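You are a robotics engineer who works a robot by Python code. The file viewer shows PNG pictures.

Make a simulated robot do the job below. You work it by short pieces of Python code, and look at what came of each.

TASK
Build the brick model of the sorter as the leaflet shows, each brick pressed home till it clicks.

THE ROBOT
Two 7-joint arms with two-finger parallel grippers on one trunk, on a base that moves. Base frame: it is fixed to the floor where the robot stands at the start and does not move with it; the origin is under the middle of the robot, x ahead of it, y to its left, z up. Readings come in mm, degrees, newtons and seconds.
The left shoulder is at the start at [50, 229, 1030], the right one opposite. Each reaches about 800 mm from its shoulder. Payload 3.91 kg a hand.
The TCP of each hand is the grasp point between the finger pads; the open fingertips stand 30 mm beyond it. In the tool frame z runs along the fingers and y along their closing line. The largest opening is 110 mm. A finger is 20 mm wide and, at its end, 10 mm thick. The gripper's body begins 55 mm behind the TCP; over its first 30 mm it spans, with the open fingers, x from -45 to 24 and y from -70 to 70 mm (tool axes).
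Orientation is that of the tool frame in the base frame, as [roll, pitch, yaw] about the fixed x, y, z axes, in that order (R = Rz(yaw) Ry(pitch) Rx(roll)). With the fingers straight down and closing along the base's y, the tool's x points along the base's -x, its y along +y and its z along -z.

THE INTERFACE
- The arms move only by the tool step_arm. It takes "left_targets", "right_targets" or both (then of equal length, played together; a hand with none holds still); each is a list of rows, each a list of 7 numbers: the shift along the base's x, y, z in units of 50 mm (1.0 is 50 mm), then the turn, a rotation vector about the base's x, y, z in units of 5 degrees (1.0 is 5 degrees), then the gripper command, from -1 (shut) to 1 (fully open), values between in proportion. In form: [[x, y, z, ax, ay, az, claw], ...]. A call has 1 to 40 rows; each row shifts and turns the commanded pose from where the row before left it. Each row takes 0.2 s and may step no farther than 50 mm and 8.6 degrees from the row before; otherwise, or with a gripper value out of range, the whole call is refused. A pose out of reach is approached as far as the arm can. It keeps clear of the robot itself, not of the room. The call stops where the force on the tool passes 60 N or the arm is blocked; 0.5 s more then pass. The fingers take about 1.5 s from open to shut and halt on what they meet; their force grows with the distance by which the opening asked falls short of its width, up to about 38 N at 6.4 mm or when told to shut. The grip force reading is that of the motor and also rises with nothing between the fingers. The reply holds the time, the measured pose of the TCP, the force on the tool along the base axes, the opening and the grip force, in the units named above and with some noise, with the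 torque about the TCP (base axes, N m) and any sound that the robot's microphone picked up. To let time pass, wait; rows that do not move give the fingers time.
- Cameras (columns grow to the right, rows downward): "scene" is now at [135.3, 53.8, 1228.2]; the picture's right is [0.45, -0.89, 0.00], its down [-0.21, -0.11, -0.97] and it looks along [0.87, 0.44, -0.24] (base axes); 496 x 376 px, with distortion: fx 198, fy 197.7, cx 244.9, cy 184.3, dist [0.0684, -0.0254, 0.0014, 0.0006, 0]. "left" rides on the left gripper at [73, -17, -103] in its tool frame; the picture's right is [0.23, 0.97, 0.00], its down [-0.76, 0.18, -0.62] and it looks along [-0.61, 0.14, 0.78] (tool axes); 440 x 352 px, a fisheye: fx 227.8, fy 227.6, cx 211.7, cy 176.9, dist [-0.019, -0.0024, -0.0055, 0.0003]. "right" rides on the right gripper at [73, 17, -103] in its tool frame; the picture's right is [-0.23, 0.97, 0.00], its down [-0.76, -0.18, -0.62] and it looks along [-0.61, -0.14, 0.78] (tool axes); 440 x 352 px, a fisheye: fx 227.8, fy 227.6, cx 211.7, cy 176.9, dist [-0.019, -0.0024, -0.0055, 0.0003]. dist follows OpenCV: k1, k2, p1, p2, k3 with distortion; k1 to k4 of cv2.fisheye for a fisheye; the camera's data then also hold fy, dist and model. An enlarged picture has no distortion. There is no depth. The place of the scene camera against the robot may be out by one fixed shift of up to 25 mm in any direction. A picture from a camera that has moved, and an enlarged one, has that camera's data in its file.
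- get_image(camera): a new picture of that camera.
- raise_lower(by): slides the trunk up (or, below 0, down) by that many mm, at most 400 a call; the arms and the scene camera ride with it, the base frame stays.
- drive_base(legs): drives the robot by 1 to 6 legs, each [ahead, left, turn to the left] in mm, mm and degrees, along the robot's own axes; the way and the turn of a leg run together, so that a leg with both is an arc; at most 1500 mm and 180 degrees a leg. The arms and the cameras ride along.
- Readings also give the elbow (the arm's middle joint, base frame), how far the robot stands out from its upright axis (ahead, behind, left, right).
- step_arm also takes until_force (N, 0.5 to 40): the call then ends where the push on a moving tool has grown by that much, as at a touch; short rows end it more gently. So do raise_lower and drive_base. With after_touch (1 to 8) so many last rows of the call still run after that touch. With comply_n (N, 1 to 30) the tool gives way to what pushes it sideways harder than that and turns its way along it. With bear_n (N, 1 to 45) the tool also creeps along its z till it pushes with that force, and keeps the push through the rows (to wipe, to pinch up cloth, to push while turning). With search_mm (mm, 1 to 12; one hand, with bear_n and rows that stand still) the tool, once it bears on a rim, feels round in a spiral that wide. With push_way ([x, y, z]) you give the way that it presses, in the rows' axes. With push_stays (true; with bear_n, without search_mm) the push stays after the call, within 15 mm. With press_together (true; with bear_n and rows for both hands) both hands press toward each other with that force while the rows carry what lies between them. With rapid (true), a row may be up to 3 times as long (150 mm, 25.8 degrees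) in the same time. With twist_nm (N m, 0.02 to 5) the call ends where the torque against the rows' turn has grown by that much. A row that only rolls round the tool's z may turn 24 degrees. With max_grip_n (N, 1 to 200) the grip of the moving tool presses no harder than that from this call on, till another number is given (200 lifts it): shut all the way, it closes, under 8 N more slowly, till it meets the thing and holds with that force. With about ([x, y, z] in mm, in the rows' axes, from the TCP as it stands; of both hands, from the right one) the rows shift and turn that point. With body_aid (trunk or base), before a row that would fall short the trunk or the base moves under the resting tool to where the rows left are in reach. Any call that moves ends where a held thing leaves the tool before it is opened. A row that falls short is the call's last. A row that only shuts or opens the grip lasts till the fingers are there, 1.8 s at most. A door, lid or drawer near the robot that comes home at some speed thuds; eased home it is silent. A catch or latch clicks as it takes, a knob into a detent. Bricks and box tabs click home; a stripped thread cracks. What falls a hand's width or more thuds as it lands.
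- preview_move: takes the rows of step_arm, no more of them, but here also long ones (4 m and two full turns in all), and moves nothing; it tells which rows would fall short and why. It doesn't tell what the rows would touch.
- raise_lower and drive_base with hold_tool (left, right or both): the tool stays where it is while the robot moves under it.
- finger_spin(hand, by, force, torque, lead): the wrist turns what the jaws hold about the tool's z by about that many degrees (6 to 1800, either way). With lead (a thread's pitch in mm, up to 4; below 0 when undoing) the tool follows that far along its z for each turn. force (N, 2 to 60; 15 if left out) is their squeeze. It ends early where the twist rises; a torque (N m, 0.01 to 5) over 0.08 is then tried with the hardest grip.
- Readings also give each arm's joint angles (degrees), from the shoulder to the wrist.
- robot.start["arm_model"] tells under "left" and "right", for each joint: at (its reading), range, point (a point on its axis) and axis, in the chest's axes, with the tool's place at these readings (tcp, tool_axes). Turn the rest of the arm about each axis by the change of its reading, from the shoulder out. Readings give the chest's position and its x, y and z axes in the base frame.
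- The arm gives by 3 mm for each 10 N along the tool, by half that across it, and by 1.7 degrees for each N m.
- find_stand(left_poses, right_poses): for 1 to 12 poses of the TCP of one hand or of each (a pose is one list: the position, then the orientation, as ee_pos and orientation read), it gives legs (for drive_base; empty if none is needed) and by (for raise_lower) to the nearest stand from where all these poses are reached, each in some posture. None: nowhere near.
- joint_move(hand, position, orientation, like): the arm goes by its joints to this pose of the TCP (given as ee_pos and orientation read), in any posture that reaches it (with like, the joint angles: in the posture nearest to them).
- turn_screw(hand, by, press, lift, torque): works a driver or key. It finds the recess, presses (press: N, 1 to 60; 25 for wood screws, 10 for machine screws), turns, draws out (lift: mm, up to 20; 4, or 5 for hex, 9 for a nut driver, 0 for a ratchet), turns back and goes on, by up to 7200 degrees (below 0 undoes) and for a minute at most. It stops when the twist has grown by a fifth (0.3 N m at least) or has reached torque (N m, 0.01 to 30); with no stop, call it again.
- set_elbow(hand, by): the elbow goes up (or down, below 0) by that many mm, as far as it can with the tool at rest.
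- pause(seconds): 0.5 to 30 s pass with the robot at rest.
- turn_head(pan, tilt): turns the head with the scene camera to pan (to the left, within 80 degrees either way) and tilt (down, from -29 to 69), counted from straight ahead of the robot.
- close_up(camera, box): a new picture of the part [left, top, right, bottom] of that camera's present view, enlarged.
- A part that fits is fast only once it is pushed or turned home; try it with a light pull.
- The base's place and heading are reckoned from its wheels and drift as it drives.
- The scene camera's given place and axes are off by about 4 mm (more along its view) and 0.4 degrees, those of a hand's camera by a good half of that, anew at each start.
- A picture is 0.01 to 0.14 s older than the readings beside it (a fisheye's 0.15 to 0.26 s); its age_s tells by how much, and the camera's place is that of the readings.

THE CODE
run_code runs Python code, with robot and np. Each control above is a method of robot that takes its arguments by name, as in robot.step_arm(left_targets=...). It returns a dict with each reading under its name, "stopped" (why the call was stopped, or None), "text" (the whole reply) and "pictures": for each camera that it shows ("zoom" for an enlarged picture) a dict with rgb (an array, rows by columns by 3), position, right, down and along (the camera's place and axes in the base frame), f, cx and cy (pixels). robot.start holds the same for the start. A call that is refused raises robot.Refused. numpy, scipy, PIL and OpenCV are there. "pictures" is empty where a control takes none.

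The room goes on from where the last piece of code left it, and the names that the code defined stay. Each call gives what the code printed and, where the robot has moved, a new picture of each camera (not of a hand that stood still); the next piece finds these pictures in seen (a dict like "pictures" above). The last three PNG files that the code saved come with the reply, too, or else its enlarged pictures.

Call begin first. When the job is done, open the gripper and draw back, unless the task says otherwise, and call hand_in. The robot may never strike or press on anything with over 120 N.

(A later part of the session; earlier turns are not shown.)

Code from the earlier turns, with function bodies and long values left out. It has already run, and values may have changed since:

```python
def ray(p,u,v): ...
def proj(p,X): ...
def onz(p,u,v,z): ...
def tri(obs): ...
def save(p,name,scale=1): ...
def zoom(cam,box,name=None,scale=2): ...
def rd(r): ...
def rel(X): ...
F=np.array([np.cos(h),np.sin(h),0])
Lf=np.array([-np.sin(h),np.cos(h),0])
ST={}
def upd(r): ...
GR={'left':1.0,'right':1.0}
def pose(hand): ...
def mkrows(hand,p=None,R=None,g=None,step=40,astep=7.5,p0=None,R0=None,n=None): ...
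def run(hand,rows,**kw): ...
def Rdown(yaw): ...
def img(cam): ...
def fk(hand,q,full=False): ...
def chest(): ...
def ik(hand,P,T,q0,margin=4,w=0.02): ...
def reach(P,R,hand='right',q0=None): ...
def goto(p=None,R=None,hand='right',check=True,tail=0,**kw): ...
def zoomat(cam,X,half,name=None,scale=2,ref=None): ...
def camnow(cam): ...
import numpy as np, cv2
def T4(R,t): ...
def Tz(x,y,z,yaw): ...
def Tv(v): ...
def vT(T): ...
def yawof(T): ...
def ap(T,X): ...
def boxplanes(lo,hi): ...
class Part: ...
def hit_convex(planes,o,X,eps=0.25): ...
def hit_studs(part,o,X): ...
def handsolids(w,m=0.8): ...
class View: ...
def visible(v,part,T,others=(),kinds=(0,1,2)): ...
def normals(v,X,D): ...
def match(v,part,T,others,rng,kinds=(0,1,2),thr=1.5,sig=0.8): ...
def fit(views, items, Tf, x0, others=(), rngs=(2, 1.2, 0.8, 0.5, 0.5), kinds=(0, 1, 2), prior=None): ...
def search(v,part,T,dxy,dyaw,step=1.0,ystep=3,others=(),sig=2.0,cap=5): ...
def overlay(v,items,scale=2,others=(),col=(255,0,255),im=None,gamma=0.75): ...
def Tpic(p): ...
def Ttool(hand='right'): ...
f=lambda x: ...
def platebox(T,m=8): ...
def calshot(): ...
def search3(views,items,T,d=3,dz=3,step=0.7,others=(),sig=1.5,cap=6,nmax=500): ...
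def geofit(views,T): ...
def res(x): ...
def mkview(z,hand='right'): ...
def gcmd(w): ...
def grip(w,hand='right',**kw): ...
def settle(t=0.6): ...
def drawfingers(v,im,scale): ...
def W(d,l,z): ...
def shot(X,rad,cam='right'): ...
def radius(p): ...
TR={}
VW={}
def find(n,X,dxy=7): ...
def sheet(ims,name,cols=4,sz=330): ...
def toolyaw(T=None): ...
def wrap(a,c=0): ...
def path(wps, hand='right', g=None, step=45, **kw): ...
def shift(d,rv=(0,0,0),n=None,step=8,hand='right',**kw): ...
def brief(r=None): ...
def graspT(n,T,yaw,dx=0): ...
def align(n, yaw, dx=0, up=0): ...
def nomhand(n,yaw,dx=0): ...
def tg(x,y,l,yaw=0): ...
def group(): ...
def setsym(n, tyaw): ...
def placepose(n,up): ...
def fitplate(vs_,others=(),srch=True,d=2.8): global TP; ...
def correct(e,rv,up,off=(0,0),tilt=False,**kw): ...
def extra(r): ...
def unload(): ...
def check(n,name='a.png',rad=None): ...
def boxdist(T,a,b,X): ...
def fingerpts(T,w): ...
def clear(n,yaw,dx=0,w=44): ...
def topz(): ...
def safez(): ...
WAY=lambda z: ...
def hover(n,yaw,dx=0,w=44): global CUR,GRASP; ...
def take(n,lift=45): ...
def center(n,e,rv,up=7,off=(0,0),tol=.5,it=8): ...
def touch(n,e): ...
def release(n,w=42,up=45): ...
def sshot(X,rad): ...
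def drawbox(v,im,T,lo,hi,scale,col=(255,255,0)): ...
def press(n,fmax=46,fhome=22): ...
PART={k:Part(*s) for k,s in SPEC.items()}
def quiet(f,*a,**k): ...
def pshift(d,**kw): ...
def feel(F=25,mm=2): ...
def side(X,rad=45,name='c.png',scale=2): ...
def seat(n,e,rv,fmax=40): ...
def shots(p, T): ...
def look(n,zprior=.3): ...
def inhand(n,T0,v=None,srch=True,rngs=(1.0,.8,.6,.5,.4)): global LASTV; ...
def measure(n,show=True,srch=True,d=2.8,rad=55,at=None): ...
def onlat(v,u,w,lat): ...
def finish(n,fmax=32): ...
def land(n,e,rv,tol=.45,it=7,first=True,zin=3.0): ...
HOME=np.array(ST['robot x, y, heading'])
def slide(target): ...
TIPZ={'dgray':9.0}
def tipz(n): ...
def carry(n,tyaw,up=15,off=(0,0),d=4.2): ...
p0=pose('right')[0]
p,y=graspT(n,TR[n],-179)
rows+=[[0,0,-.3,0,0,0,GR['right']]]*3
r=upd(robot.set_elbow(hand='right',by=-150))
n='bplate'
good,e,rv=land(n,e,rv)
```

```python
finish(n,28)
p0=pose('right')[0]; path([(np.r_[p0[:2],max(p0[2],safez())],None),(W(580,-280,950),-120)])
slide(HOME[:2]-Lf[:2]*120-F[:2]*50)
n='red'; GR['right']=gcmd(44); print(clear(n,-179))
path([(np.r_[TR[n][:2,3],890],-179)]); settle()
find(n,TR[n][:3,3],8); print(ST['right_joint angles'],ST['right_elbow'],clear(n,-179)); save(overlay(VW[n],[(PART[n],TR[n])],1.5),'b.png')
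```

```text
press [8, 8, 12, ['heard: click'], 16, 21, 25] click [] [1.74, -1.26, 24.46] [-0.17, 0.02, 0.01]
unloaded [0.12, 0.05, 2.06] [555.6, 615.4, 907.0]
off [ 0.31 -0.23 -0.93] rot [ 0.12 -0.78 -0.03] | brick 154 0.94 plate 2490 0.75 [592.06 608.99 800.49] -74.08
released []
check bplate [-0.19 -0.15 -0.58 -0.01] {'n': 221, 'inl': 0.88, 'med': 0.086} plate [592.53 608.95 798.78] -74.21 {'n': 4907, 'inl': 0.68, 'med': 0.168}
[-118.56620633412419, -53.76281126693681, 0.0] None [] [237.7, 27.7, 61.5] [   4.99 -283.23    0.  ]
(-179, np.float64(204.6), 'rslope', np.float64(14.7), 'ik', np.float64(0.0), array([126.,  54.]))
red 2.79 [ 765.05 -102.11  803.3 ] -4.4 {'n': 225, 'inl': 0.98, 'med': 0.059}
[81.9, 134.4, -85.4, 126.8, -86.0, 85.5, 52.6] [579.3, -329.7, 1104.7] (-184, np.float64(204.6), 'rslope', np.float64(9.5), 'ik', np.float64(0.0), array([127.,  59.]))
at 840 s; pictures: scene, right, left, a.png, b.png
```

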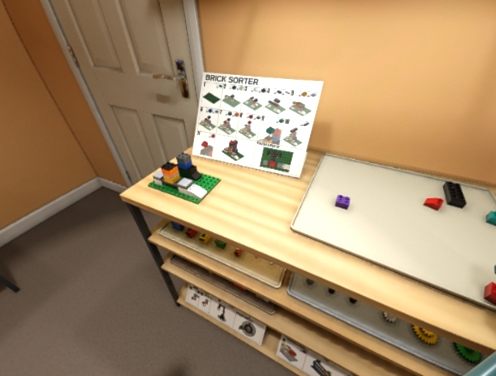

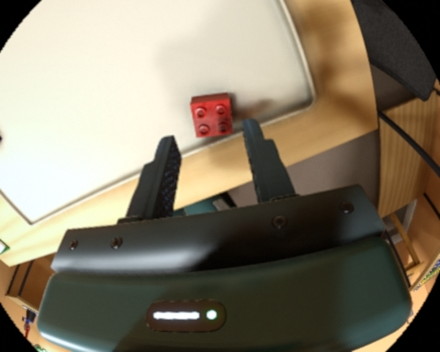

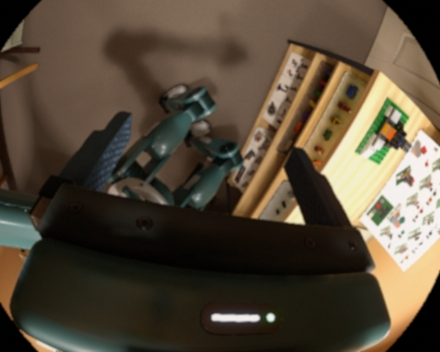

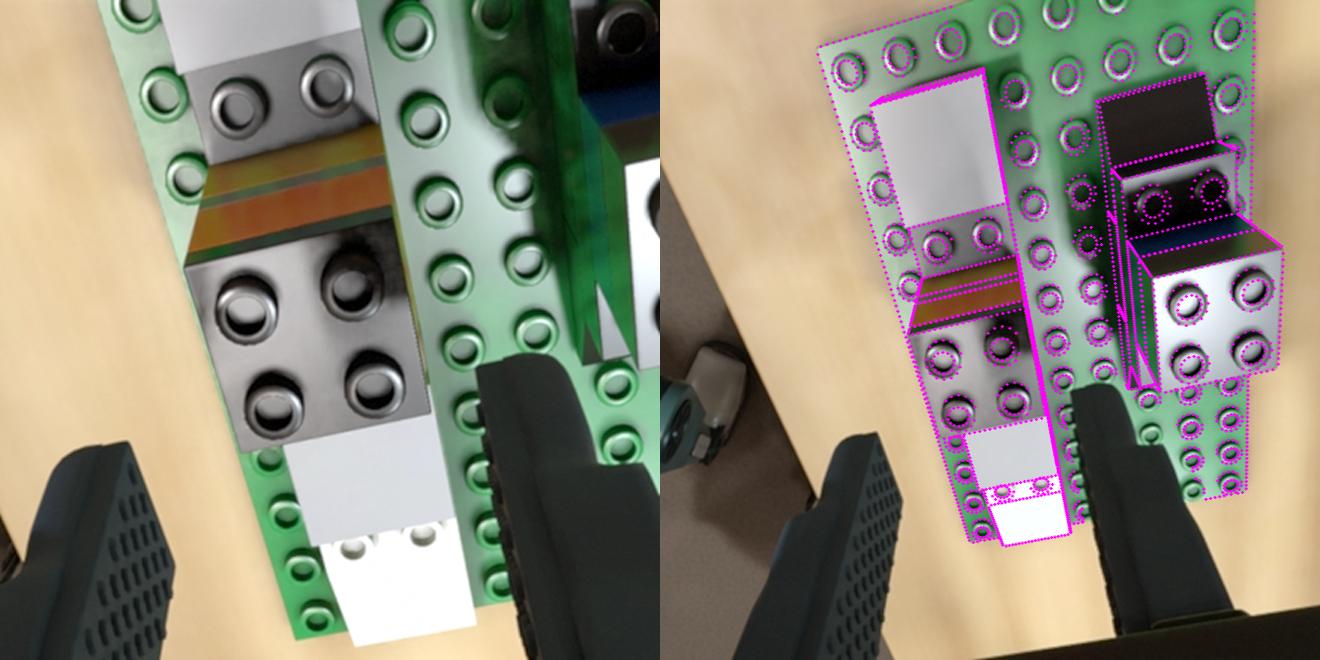

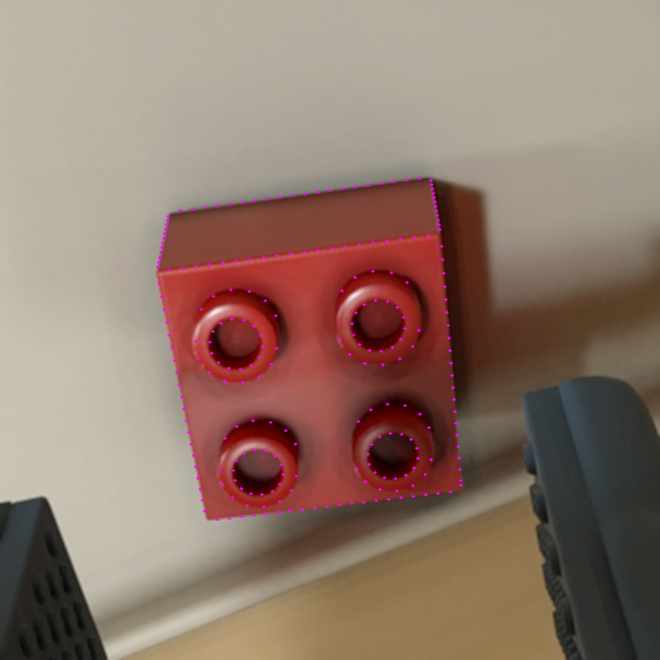

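```python
TIPZ['red']=9.0
hover(n,-184,w=40); take(n)
path([(np.r_[pose('right')[0][:2],915],None),(W(530,-390,950),-120)])
slide(HOME); e,rv=carry(n,-74.2,up=20,d=7)
```

```text
(-184, np.float64(205.4), 'rslope', np.float64(10.1), 'ik', np.float64(0.0), array([127.,  59.]))
look red [ 765.66 -102.27  802.9 ] -4.4 {'n': 253, 'inl': 0.94, 'med': 0.068}
hover err [-0.68 -0.09 -0.81] [0.18 0.18 0.23]
look red [ 764.31 -103.11  803.61] -4.4 {'n': 251, 'inl': 0.94, 'med': 0.075}
  down err [-0.44 -0.27 -2.73] [ 0.13 -0.07 -0.08] [0.14, 0.38, -0.34]
look red [ 764.67 -102.41  803.16] -4.4 {'n': 243, 'inl': 0.94, 'med': 0.073}
  down err [-0.97  0.61  0.06] [ 0.15 -0.04  0.  ] [-0.08, -0.19, -0.01]
look red [ 764.95 -102.31  802.99] -4.2 {'n': 249, 'inl': 0.94, 'med': 0.07}
  down err [0.53 0.5  0.27] [0.13 0.02 0.08] [0.04, -0.1, -0.16]
  grip 30.5 37.8 [0.29, 0.36, 0.32] []
  lifted 30.5 [0.31, -0.08, 0.02] []
  in hand [-0.3   0.12 38.79] [-0.77 -0.12 -0.06 -0.21  0.19 -0.03] {'n': 183, 'inl': 0.96, 'med': 0.057}
[116.20106937236098, 45.22710997532069, 0.0] None [] [256.5, 147.1, 61.5] [  57.12 -174.18    0.  ]
off [ 0.13  0.69 17.64] rot [-0.24 -0.2   0.15] | brick 190 0.97 plate 2544 0.75 [592.88 608.61 799.84] -74.27
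at 860 s; pictures: scene, right, left, b.png, a.png
```

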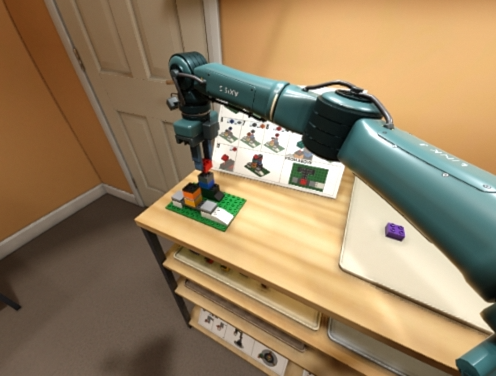

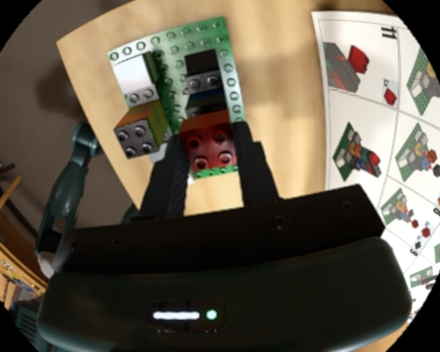

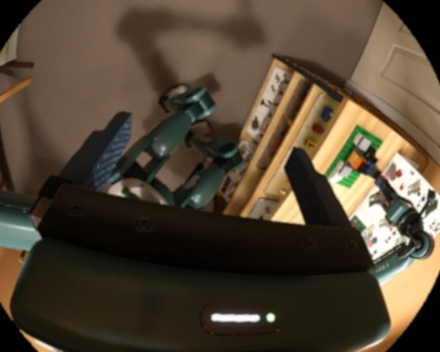

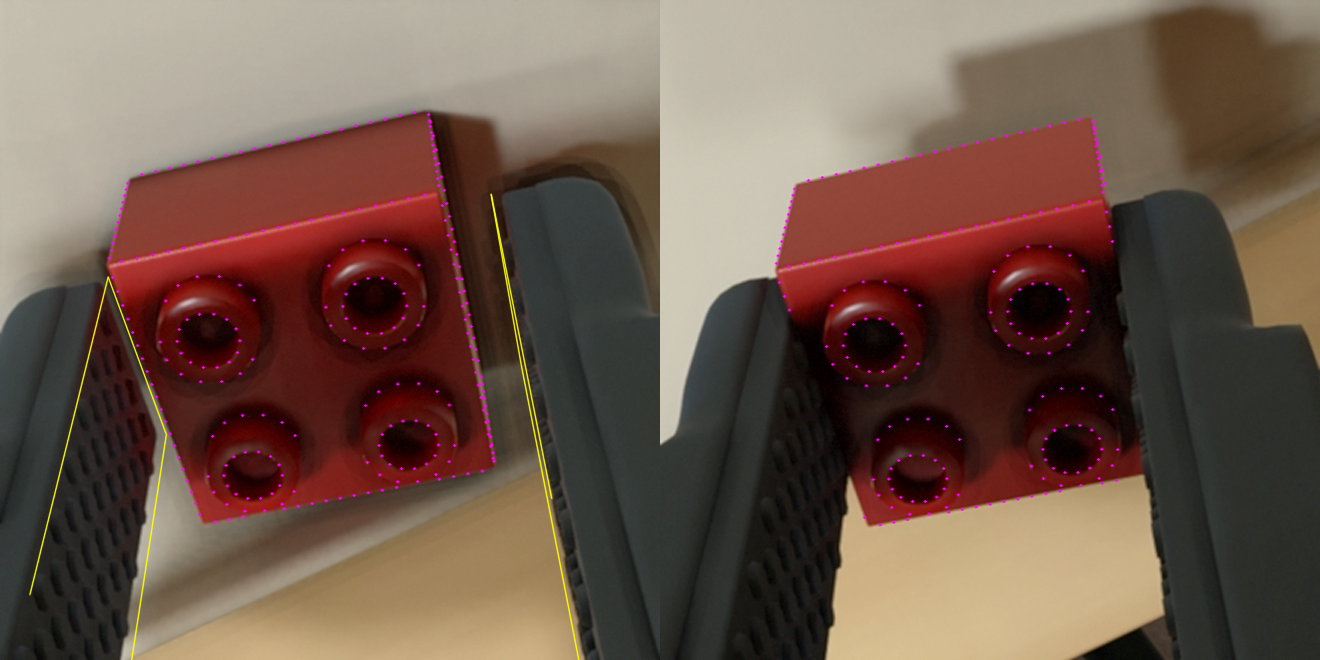

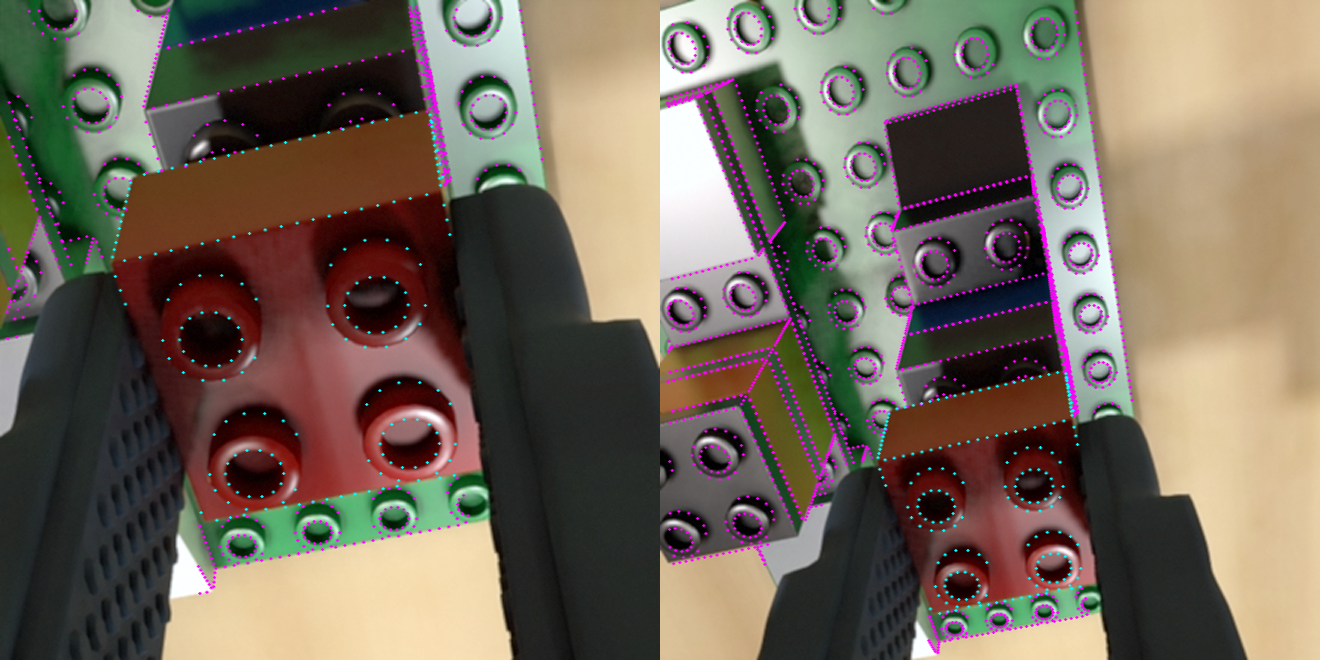

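```python
e,rv=center(n,e,rv,up=6.5,tol=.7,it=4); good,e,rv=land(n,e,rv); print(good)
if good: finish(n)
v=side([-16,0,60],85)
```

```text
off [ 0.25 -0.6   7.27] rot [ 0.19 -0.11  0.29] | brick 188 0.97 plate 2486 0.77 [593.35 609.11 800.27] -74.3
off [ 0.13 -0.54  3.68] rot [0.3  0.1  0.14] | brick 189 0.96 plate 2545 0.77 [593.22 608.22 798.68] -74.24
touch [0.54, 0.0, 2.24]
off [ 0.16 -0.55  3.63] rot [0.24 0.12 0.11] | brick 189 0.95 plate 2529 0.77 [593.22 608.28 798.69] -74.24
    [0.07, 0.19, 2.63]
off [ 0.69 -0.39  3.24] rot [0.16 0.13 0.07] | brick 188 0.93 plate 2584 0.79 [592.95 609.24 800.31] -74.22
    [-0.21, 0.62, 1.81]
off [ 0.36 -0.19  2.41] rot [-0.37  0.09  0.05] | brick 188 0.96 plate 2606 0.76 [593.29 607.6  799.98] -74.2
    [-0.24, -0.02, 2.86]
True
press [6, 11, 13, ['heard: click'], 18, 23] click [] [1.39, 0.12, 22.74] [-0.21, -0.05, -0.06]
unloaded [-0.11, -0.17, 2.63] [619.5, 632.3, 921.4]
off [ 0.23  0.02 -0.69] rot [-0.09 -0.04  0.04] | brick 188 0.97 plate 2601 0.76 [593.06 608.99 799.61] -74.16
released []
check red [-0.24  0.   -0.4   0.09] {'n': 238, 'inl': 0.92, 'med': 0.103} plate [592.89 608.43 799.36] -74.23 {'n': 5397, 'inl': 0.65, 'med': 0.172}
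at 879 s; pictures: scene, right, a.png, c.png
```

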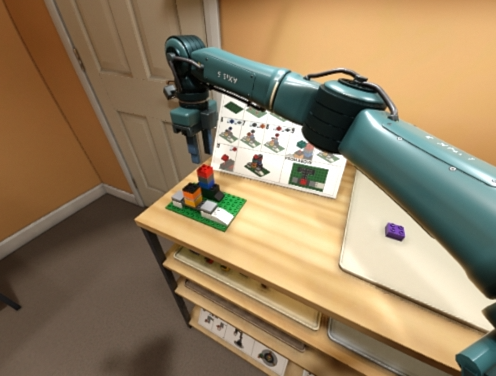

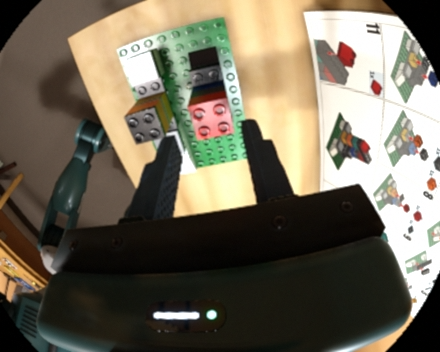

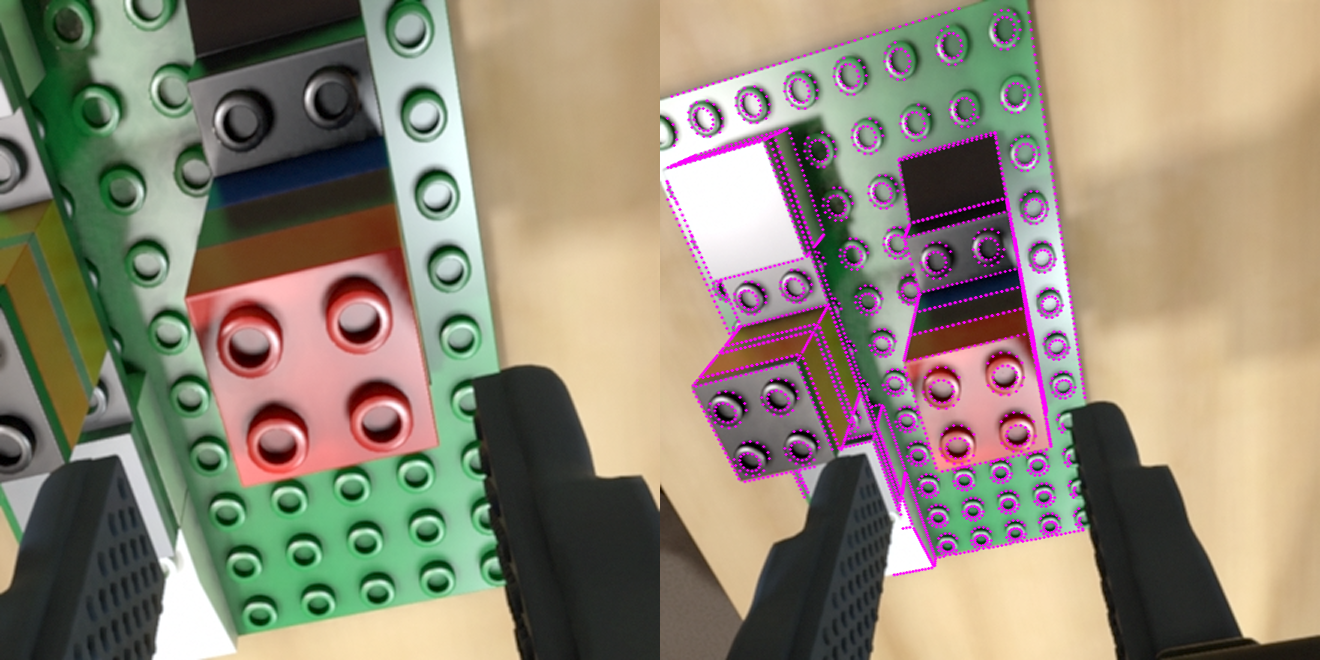

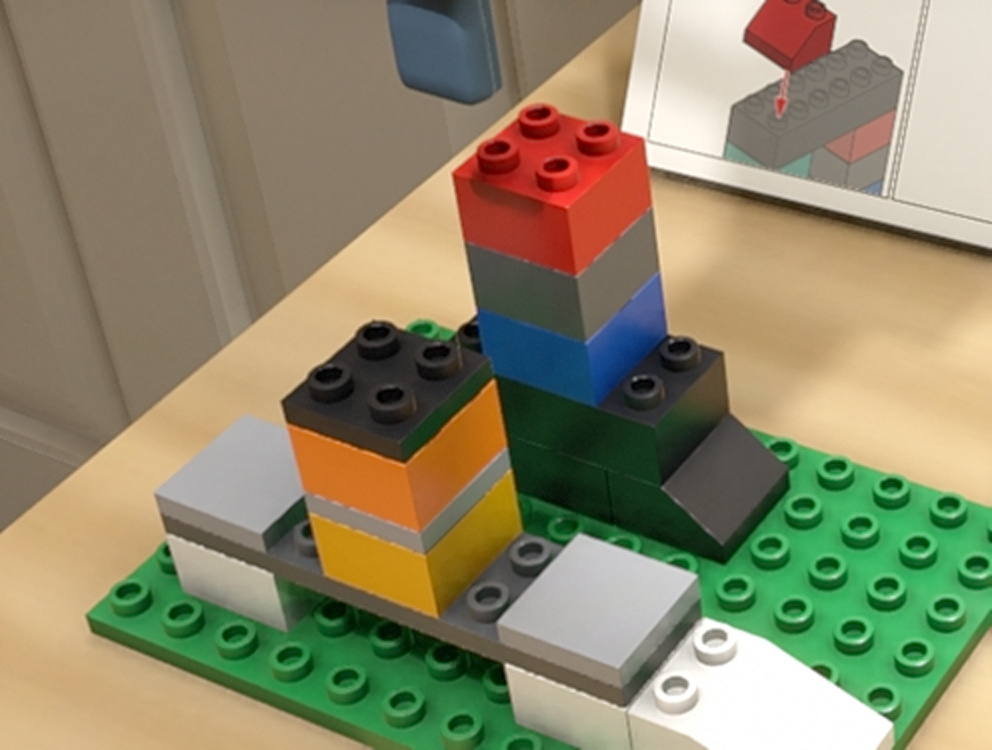

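```python
n='teal'; TIPZ[n]=9.0
hover(n,-91,w=40); take(n); e,rv=carry(n,-74.2,up=18); e,rv=center(n,e,rv,up=6.5,tol=.7,it=4)
good,e,rv=land(n,e,rv); print(good)
```

```text
(-91, np.float64(53.7), 'black26', np.float64(8.9), 'ik', np.float64(0.0), array([ 51., -82.]))
look teal [1015.57 -111.05  803.42] -1.7 {'n': 240, 'inl': 0.98, 'med': 0.062}
hover err [ 1.83 -5.64  0.4 ] [ 0.28  0.41 -0.46]
look teal [1014.79 -112.15  804.07] -1.5 {'n': 239, 'inl': 0.97, 'med': 0.068}
  down err [-3.4   0.35 -3.53] [-0.09 -0.04  0.15] [0.09, 0.03, 0.03]
look teal [1014.8  -109.87  803.5 ] -1.5 {'n': 260, 'inl': 0.97, 'med': 0.073}
  down err [-0.67  1.17  1.08] [-0.23 -0.02  0.21] [0.13, -0.13, -0.09]
look teal [1014.79 -111.85  803.48] -1.6 {'n': 256, 'inl': 0.94, 'med': 0.066}
  down err [-0.54 -0.75  0.02] [0.19 0.24 0.15] [0.33, 0.32, 0.36]
  grip 30.5 38.4 [0.31, -0.16, 0.0] []
  lifted 30.5 [0.15, 0.16, 0.18] []
  in hand [-1.25  0.07 39.66] [ 0.07 -0.61 -0.68 -0.35 -0.34 -0.29] {'n': 190, 'inl': 0.99, 'med': 0.056}
off [-1.43 -0.06 14.82] rot [0.58 0.37 0.36] | brick 186 0.96 plate 2519 0.74 [592.7  608.79 800.  ] -74.31
off [ 1.15 -0.12  6.7 ] rot [ 0.3   0.45 -0.31] | brick 188 0.98 plate 2541 0.72 [593.74 607.48 799.72] -74.29
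off [ 1.17 -0.04  6.62] rot [0.22 0.47 0.14] | brick 187 0.98 plate 2514 0.73 [592.02 608.78 799.19] -74.29
off [ 0.13 -0.41  6.71] rot [0.48 0.39 0.29] | brick 183 0.98 plate 2520 0.74 [592.85 608.09 800.18] -74.34
off [ 0.12 -0.16  2.58] rot [0.56 0.51 0.31] | brick 176 0.97 plate 2558 0.73 [594.28 608.89 799.05] -74.36
touch [0.34, 0.04, 3.91]
True
at 906 s; pictures: scene, right, b.png, a.png
```

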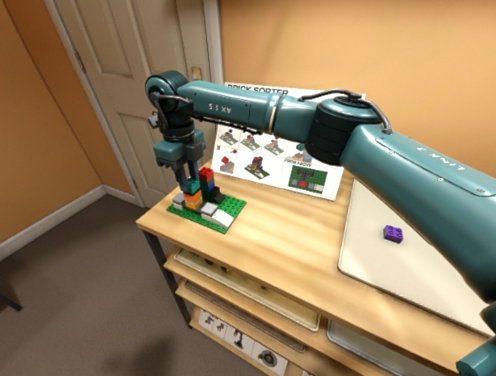

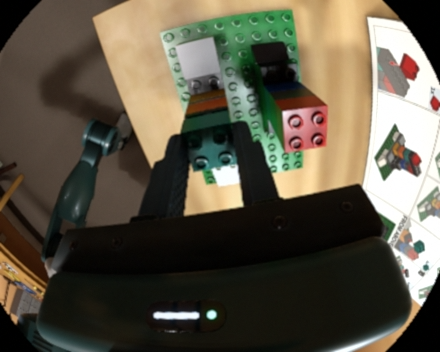

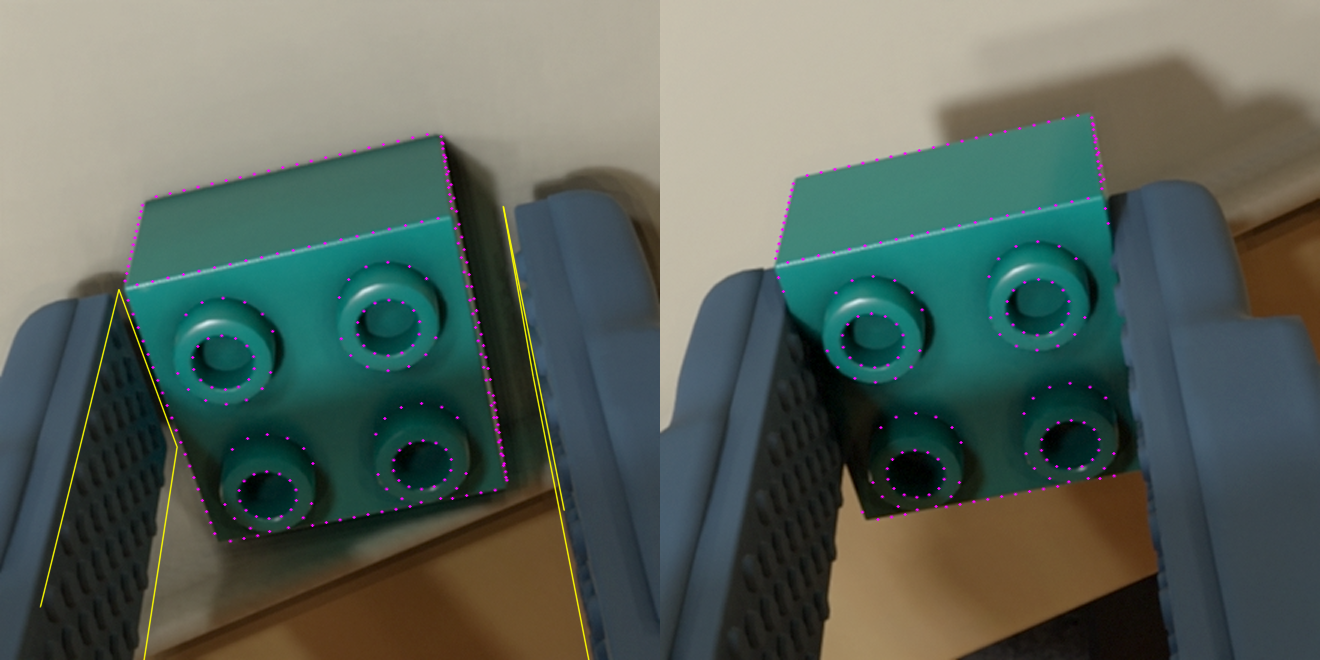

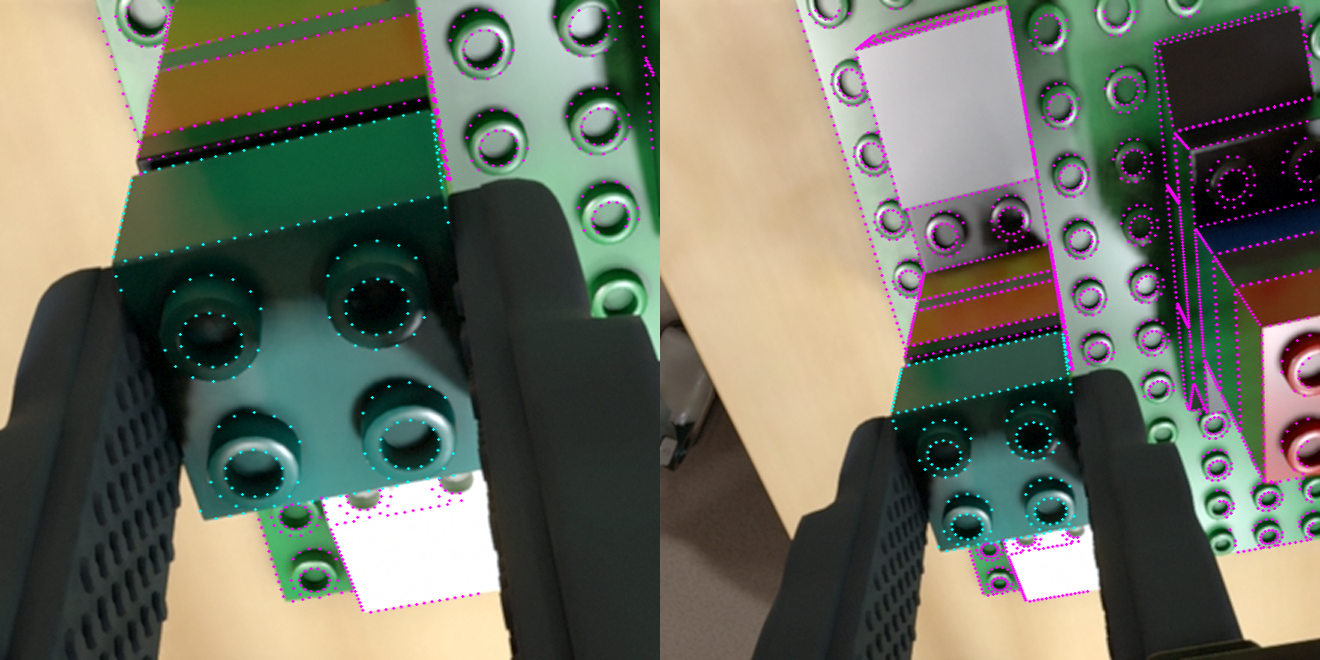

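```python
finish(n)
for k in TR: TR[k][:2,3]+=[-1.5,-4]
p0=pose('right')[0]; path([(np.r_[p0[:2],max(p0[2],safez())],None),(W(580,-280,960),-30)])
slide(HOME[:2]-Lf[:2]*180)
n='black26'; GR['right']=gcmd(44); print(clear(n,11))
path([(np.r_[TR[n][:2,3],895],11)]); settle()
find(n,TR[n][:3,3],8); print(ST['right_joint angles'],clear(n,11)); save(overlay(VW[n],[(PART[n],TR[n])],1.5),'b.png')
```

```text
press [7, 9, 13, 17, ['heard: click'], 23] click [] [1.49, -0.45, 23.64] [-0.28, -0.01, -0.02]
unloaded [0.63, -0.02, 3.53] [556.9, 616.2, 923.1]
off [ 0.17 -0.21 -0.57] rot [0.5  0.26 0.24] | brick 180 0.96 plate 2650 0.76 [592.63 608.35 798.2 ] -74.39
released []
check teal [-0.22 -0.36 -0.94 -0.07] {'n': 230, 'inl': 0.9, 'med': 0.091} plate [592.38 608.51 800.17] -74.23 {'n': 5241, 'inl': 0.7, 'med': 0.162}
[-124.80487717054687, -122.6371733607806, 0.0] None [] [308.2, -17.4, 61.0] [  59.67 -346.59    0.  ]
(11, np.float64(50.6), 'rslope', np.float64(62.1), 'ik', np.float64(0.0), array([  61., -153.]))
black26 2.34 [1063.94  -23.23  803.71] 9.9 {'n': 540, 'inl': 0.69, 'med': 0.144}
[76.2, 84.4, -73.7, 61.3, -92.3, 91.6, -153.5] (10, np.float64(48.5), 'rslope', np.float64(63.4), 'ik', np.float64(0.0), array([  62., -152.]))
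at 926 s; pictures: scene, right, left, a.png, b.png
```

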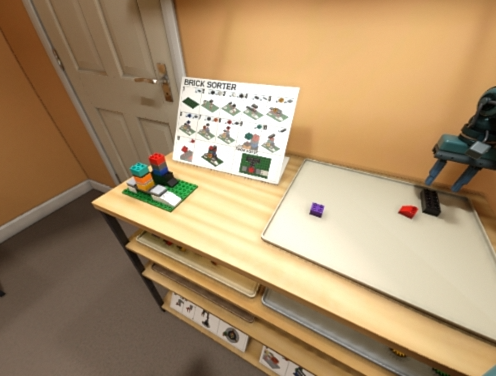

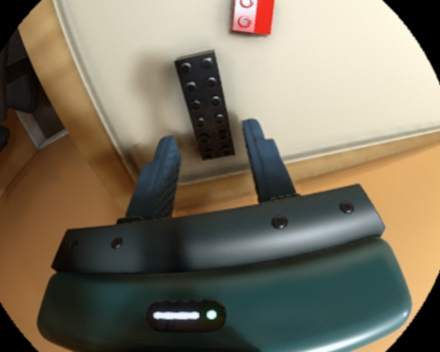

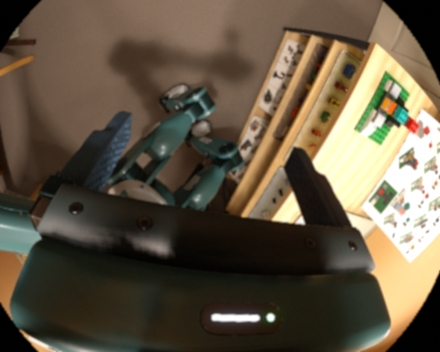

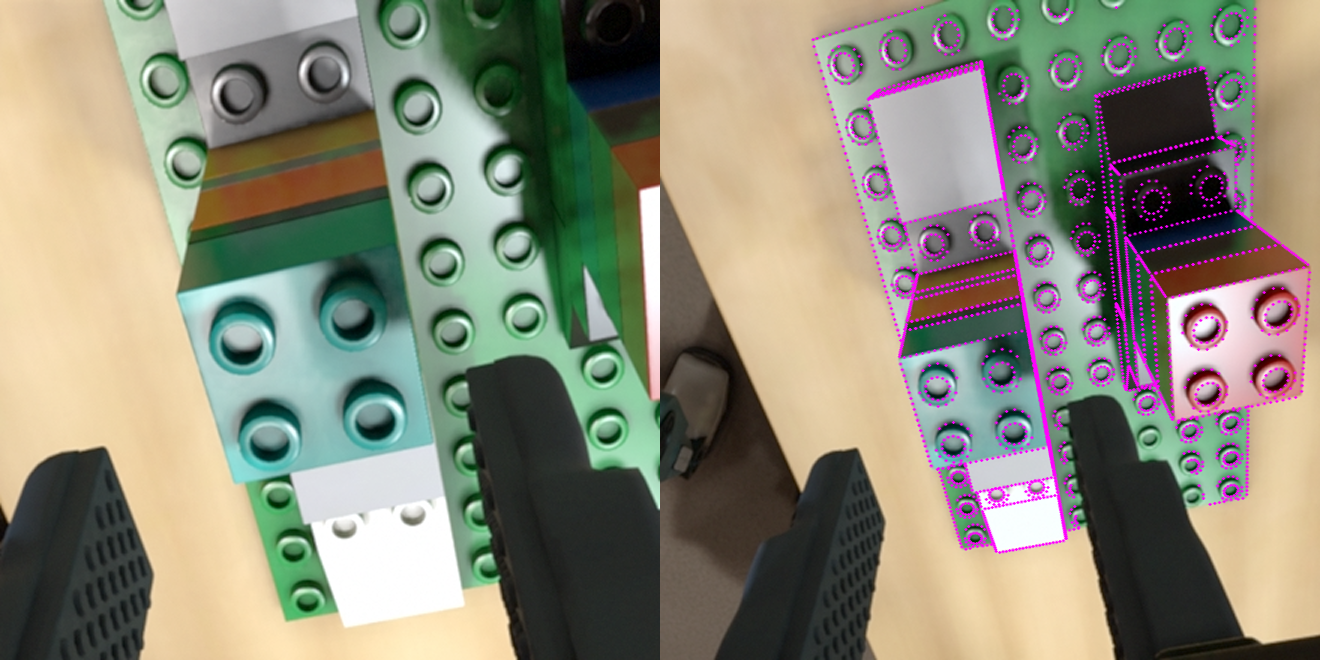

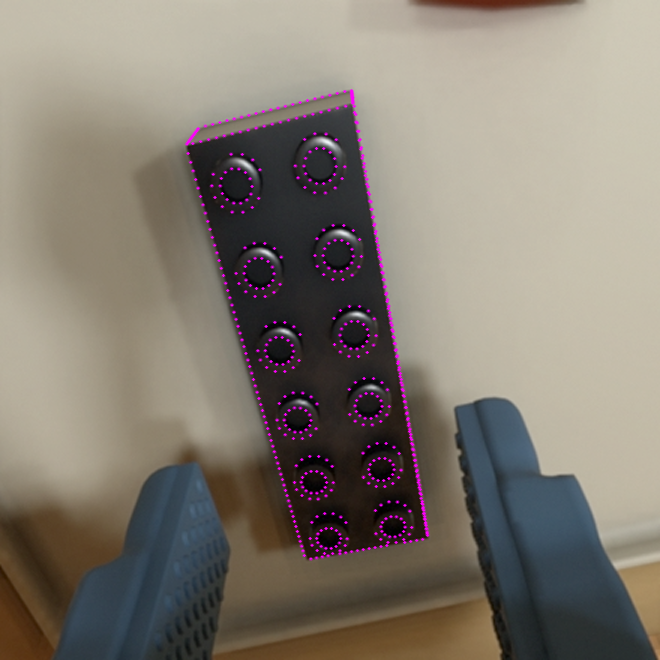

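```python
hover(n,10); take(n)
path([(np.r_[pose('right')[0][:2],915],None),(W(590,-450,950),0)])
slide(HOME); e,rv=carry(n,15.8,up=20,d=7)
```

```text
(10, np.float64(48.5), 'rslope', np.float64(63.4), 'ik', np.float64(0.0), array([  62., -152.]))
look black26 [1064.51  -23.6   803.56] 10.0 {'n': 730, 'inl': 0.95, 'med': 0.091}
hover err [ 0.69 -0.44 -0.9 ] [-0.04  0.05  0.22]
look black26 [1064.45  -23.79  803.48] 10.0 {'n': 710, 'inl': 0.94, 'med': 0.089}
  down err [ 0.48 -0.13 -1.61] [0.03 0.14 0.25] [0.14, -0.38, -0.09]
look black26 [1064.02  -23.33  804.06] 10.0 {'n': 693, 'inl': 0.9, 'med': 0.105}
  down err [-1.03  0.06 -0.58] [-0.03  0.11 -0.27] [0.0, 0.26, 0.11]
  grip 30.5 37.9 [0.04, 0.09, 0.16] []
  lifted 30.5 [-0.28, -0.19, -0.09] []
  in hand [ 0.73  0.34 37.59] [ 0.35  0.35 -0.01  0.28 -0.71  0.24] {'n': 547, 'inl': 0.97, 'med': 0.054}
[121.01975841360611, 129.8524858195345, 0.0] None [] [249.7, 145.4, 60.6] [  50.12 -173.86    0.  ]
off [-1.82 -0.2  20.37] rot [0.38 0.75 0.5 ] | brick 573 0.97 plate 3766 0.68 [594.78 607.48 800.12] -74.49
at 944 s; pictures: scene, right, left, b.png, a.png
```

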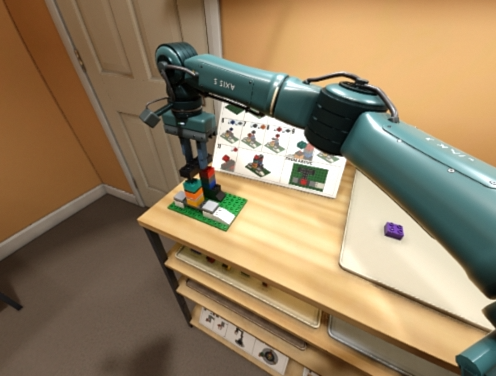

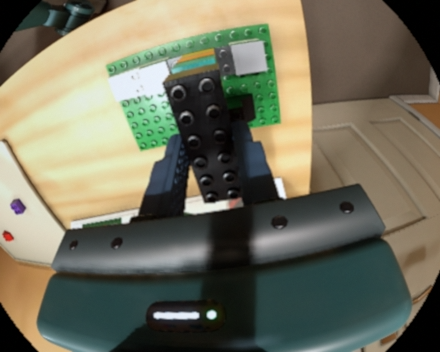

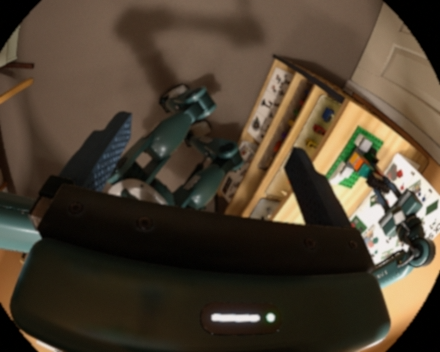

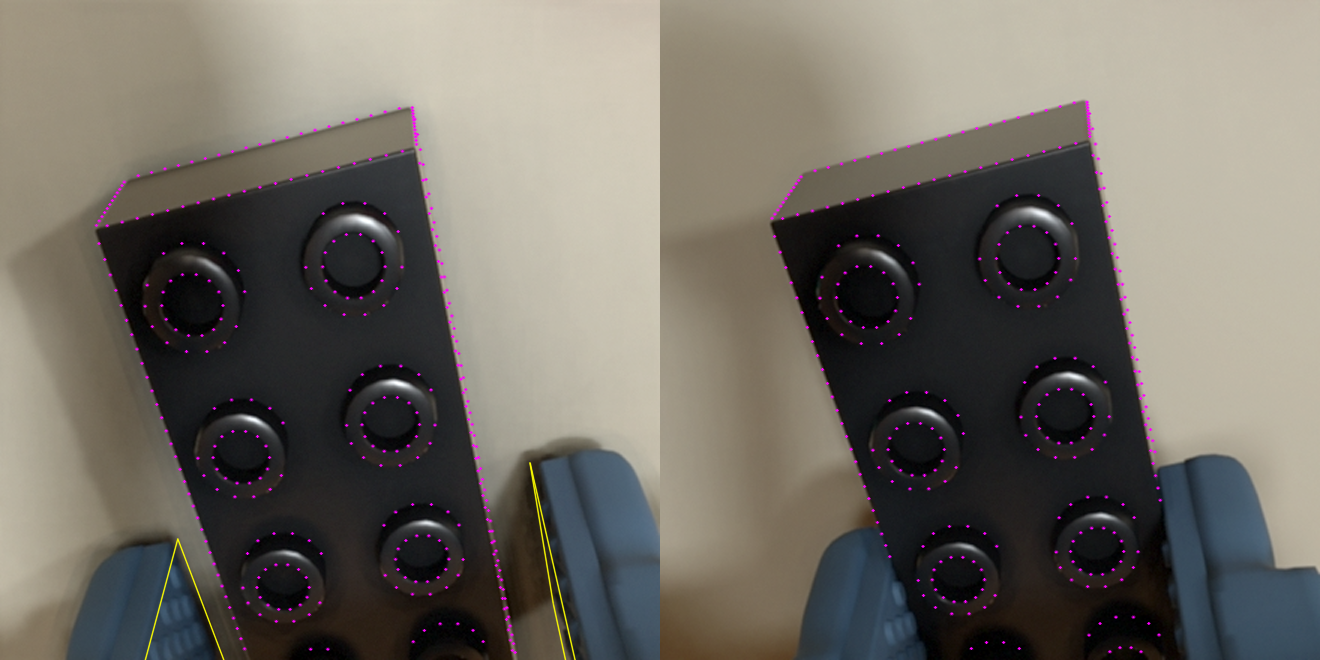

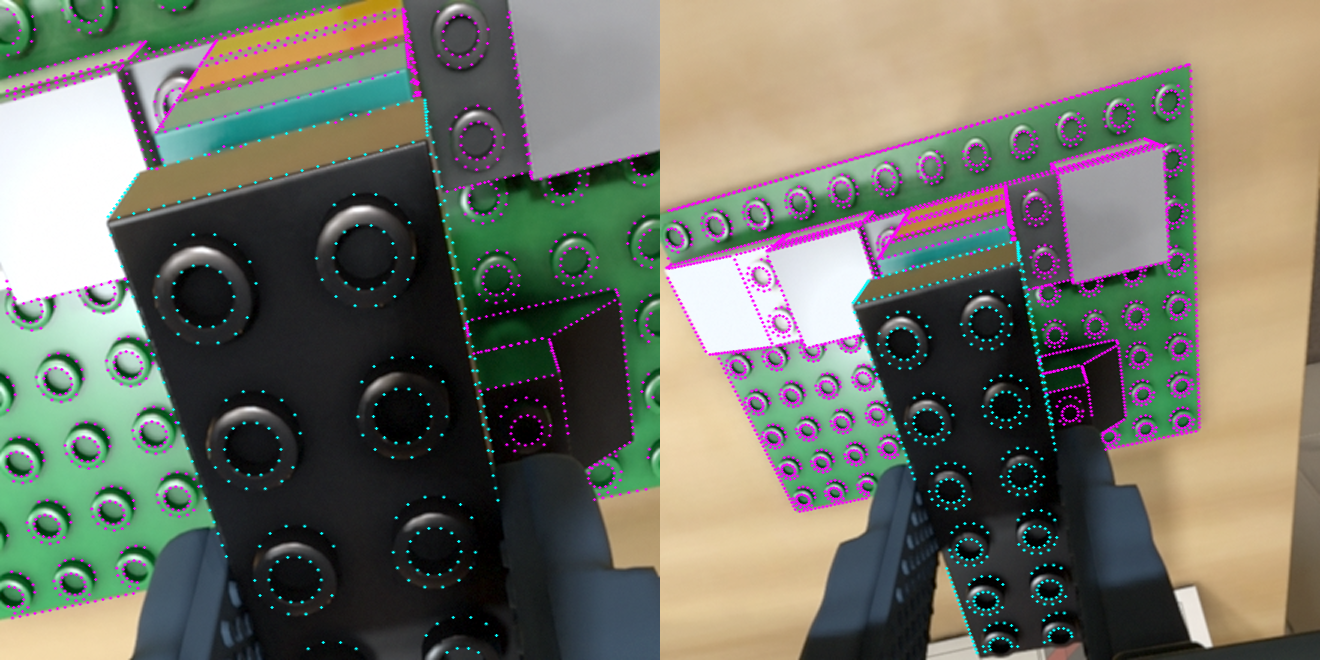

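```python
e,rv=center(n,e,rv,up=6.5,tol=.7,it=5); good,e,rv=land(n,e,rv); print(good)
v=side([-16,0,100],65)
```

```text
off [0.02 0.25 7.4 ] rot [0.39 1.1  0.08] | brick 577 0.95 plate 4112 0.67 [594.04 607.9  800.44] -74.62
off [ 0.31 -0.07  3.79] rot [0.39 1.01 0.13] | brick 557 0.98 plate 4030 0.67 [594.91 608.09 800.22] -74.5
touch [0.13, 0.46, 3.69]
True
at 947 s; pictures: scene, right, a.png, c.png
```

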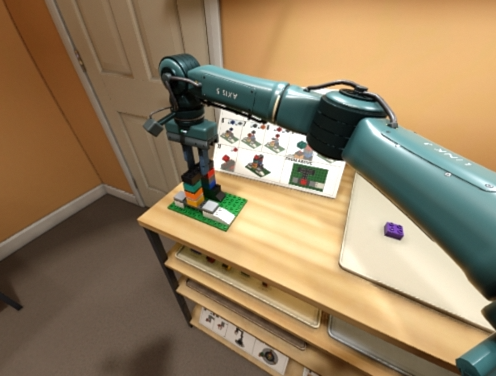

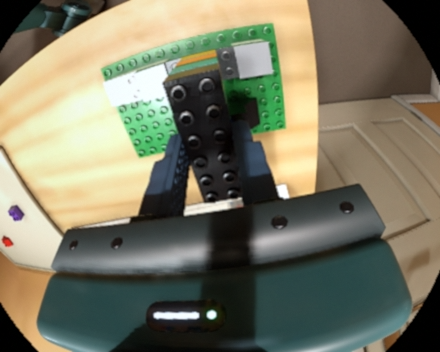

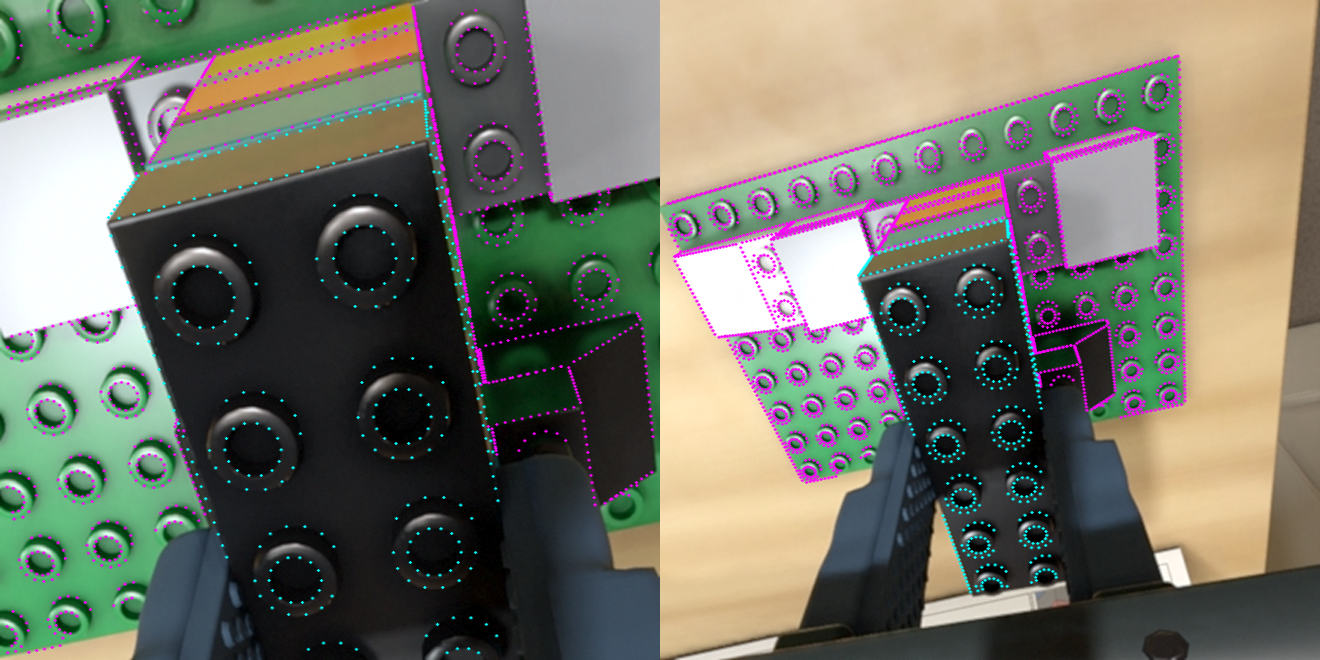

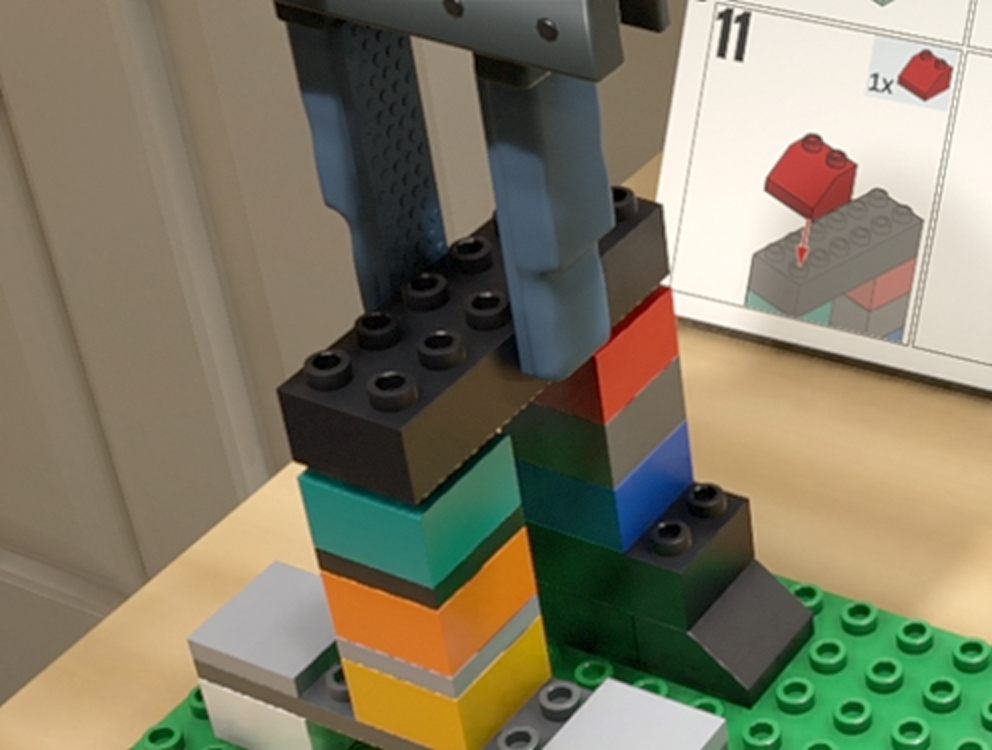

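```python
ok=press(n,34,fhome=30); v=side([-16,0,100],65); unload(); e,rv=measure(n,d=4.2)
```

```text
press [9, 12, 17, 21, 19, 27, 28, ['heard: click'], 31] click [] [3.66, 1.36, 31.15] [-0.16, 0.03, 0.02]
unloaded [-0.05, -0.3, -0.11] [589.8, 621.0, 940.8]
off [ 0.13 -0.01  0.41] rot [0.54 0.87 0.07] | brick 547 0.97 plate 3988 0.67 [594.92 607.17 799.26] -74.67
at 961 s; pictures: scene, right, c.png, a.png
```

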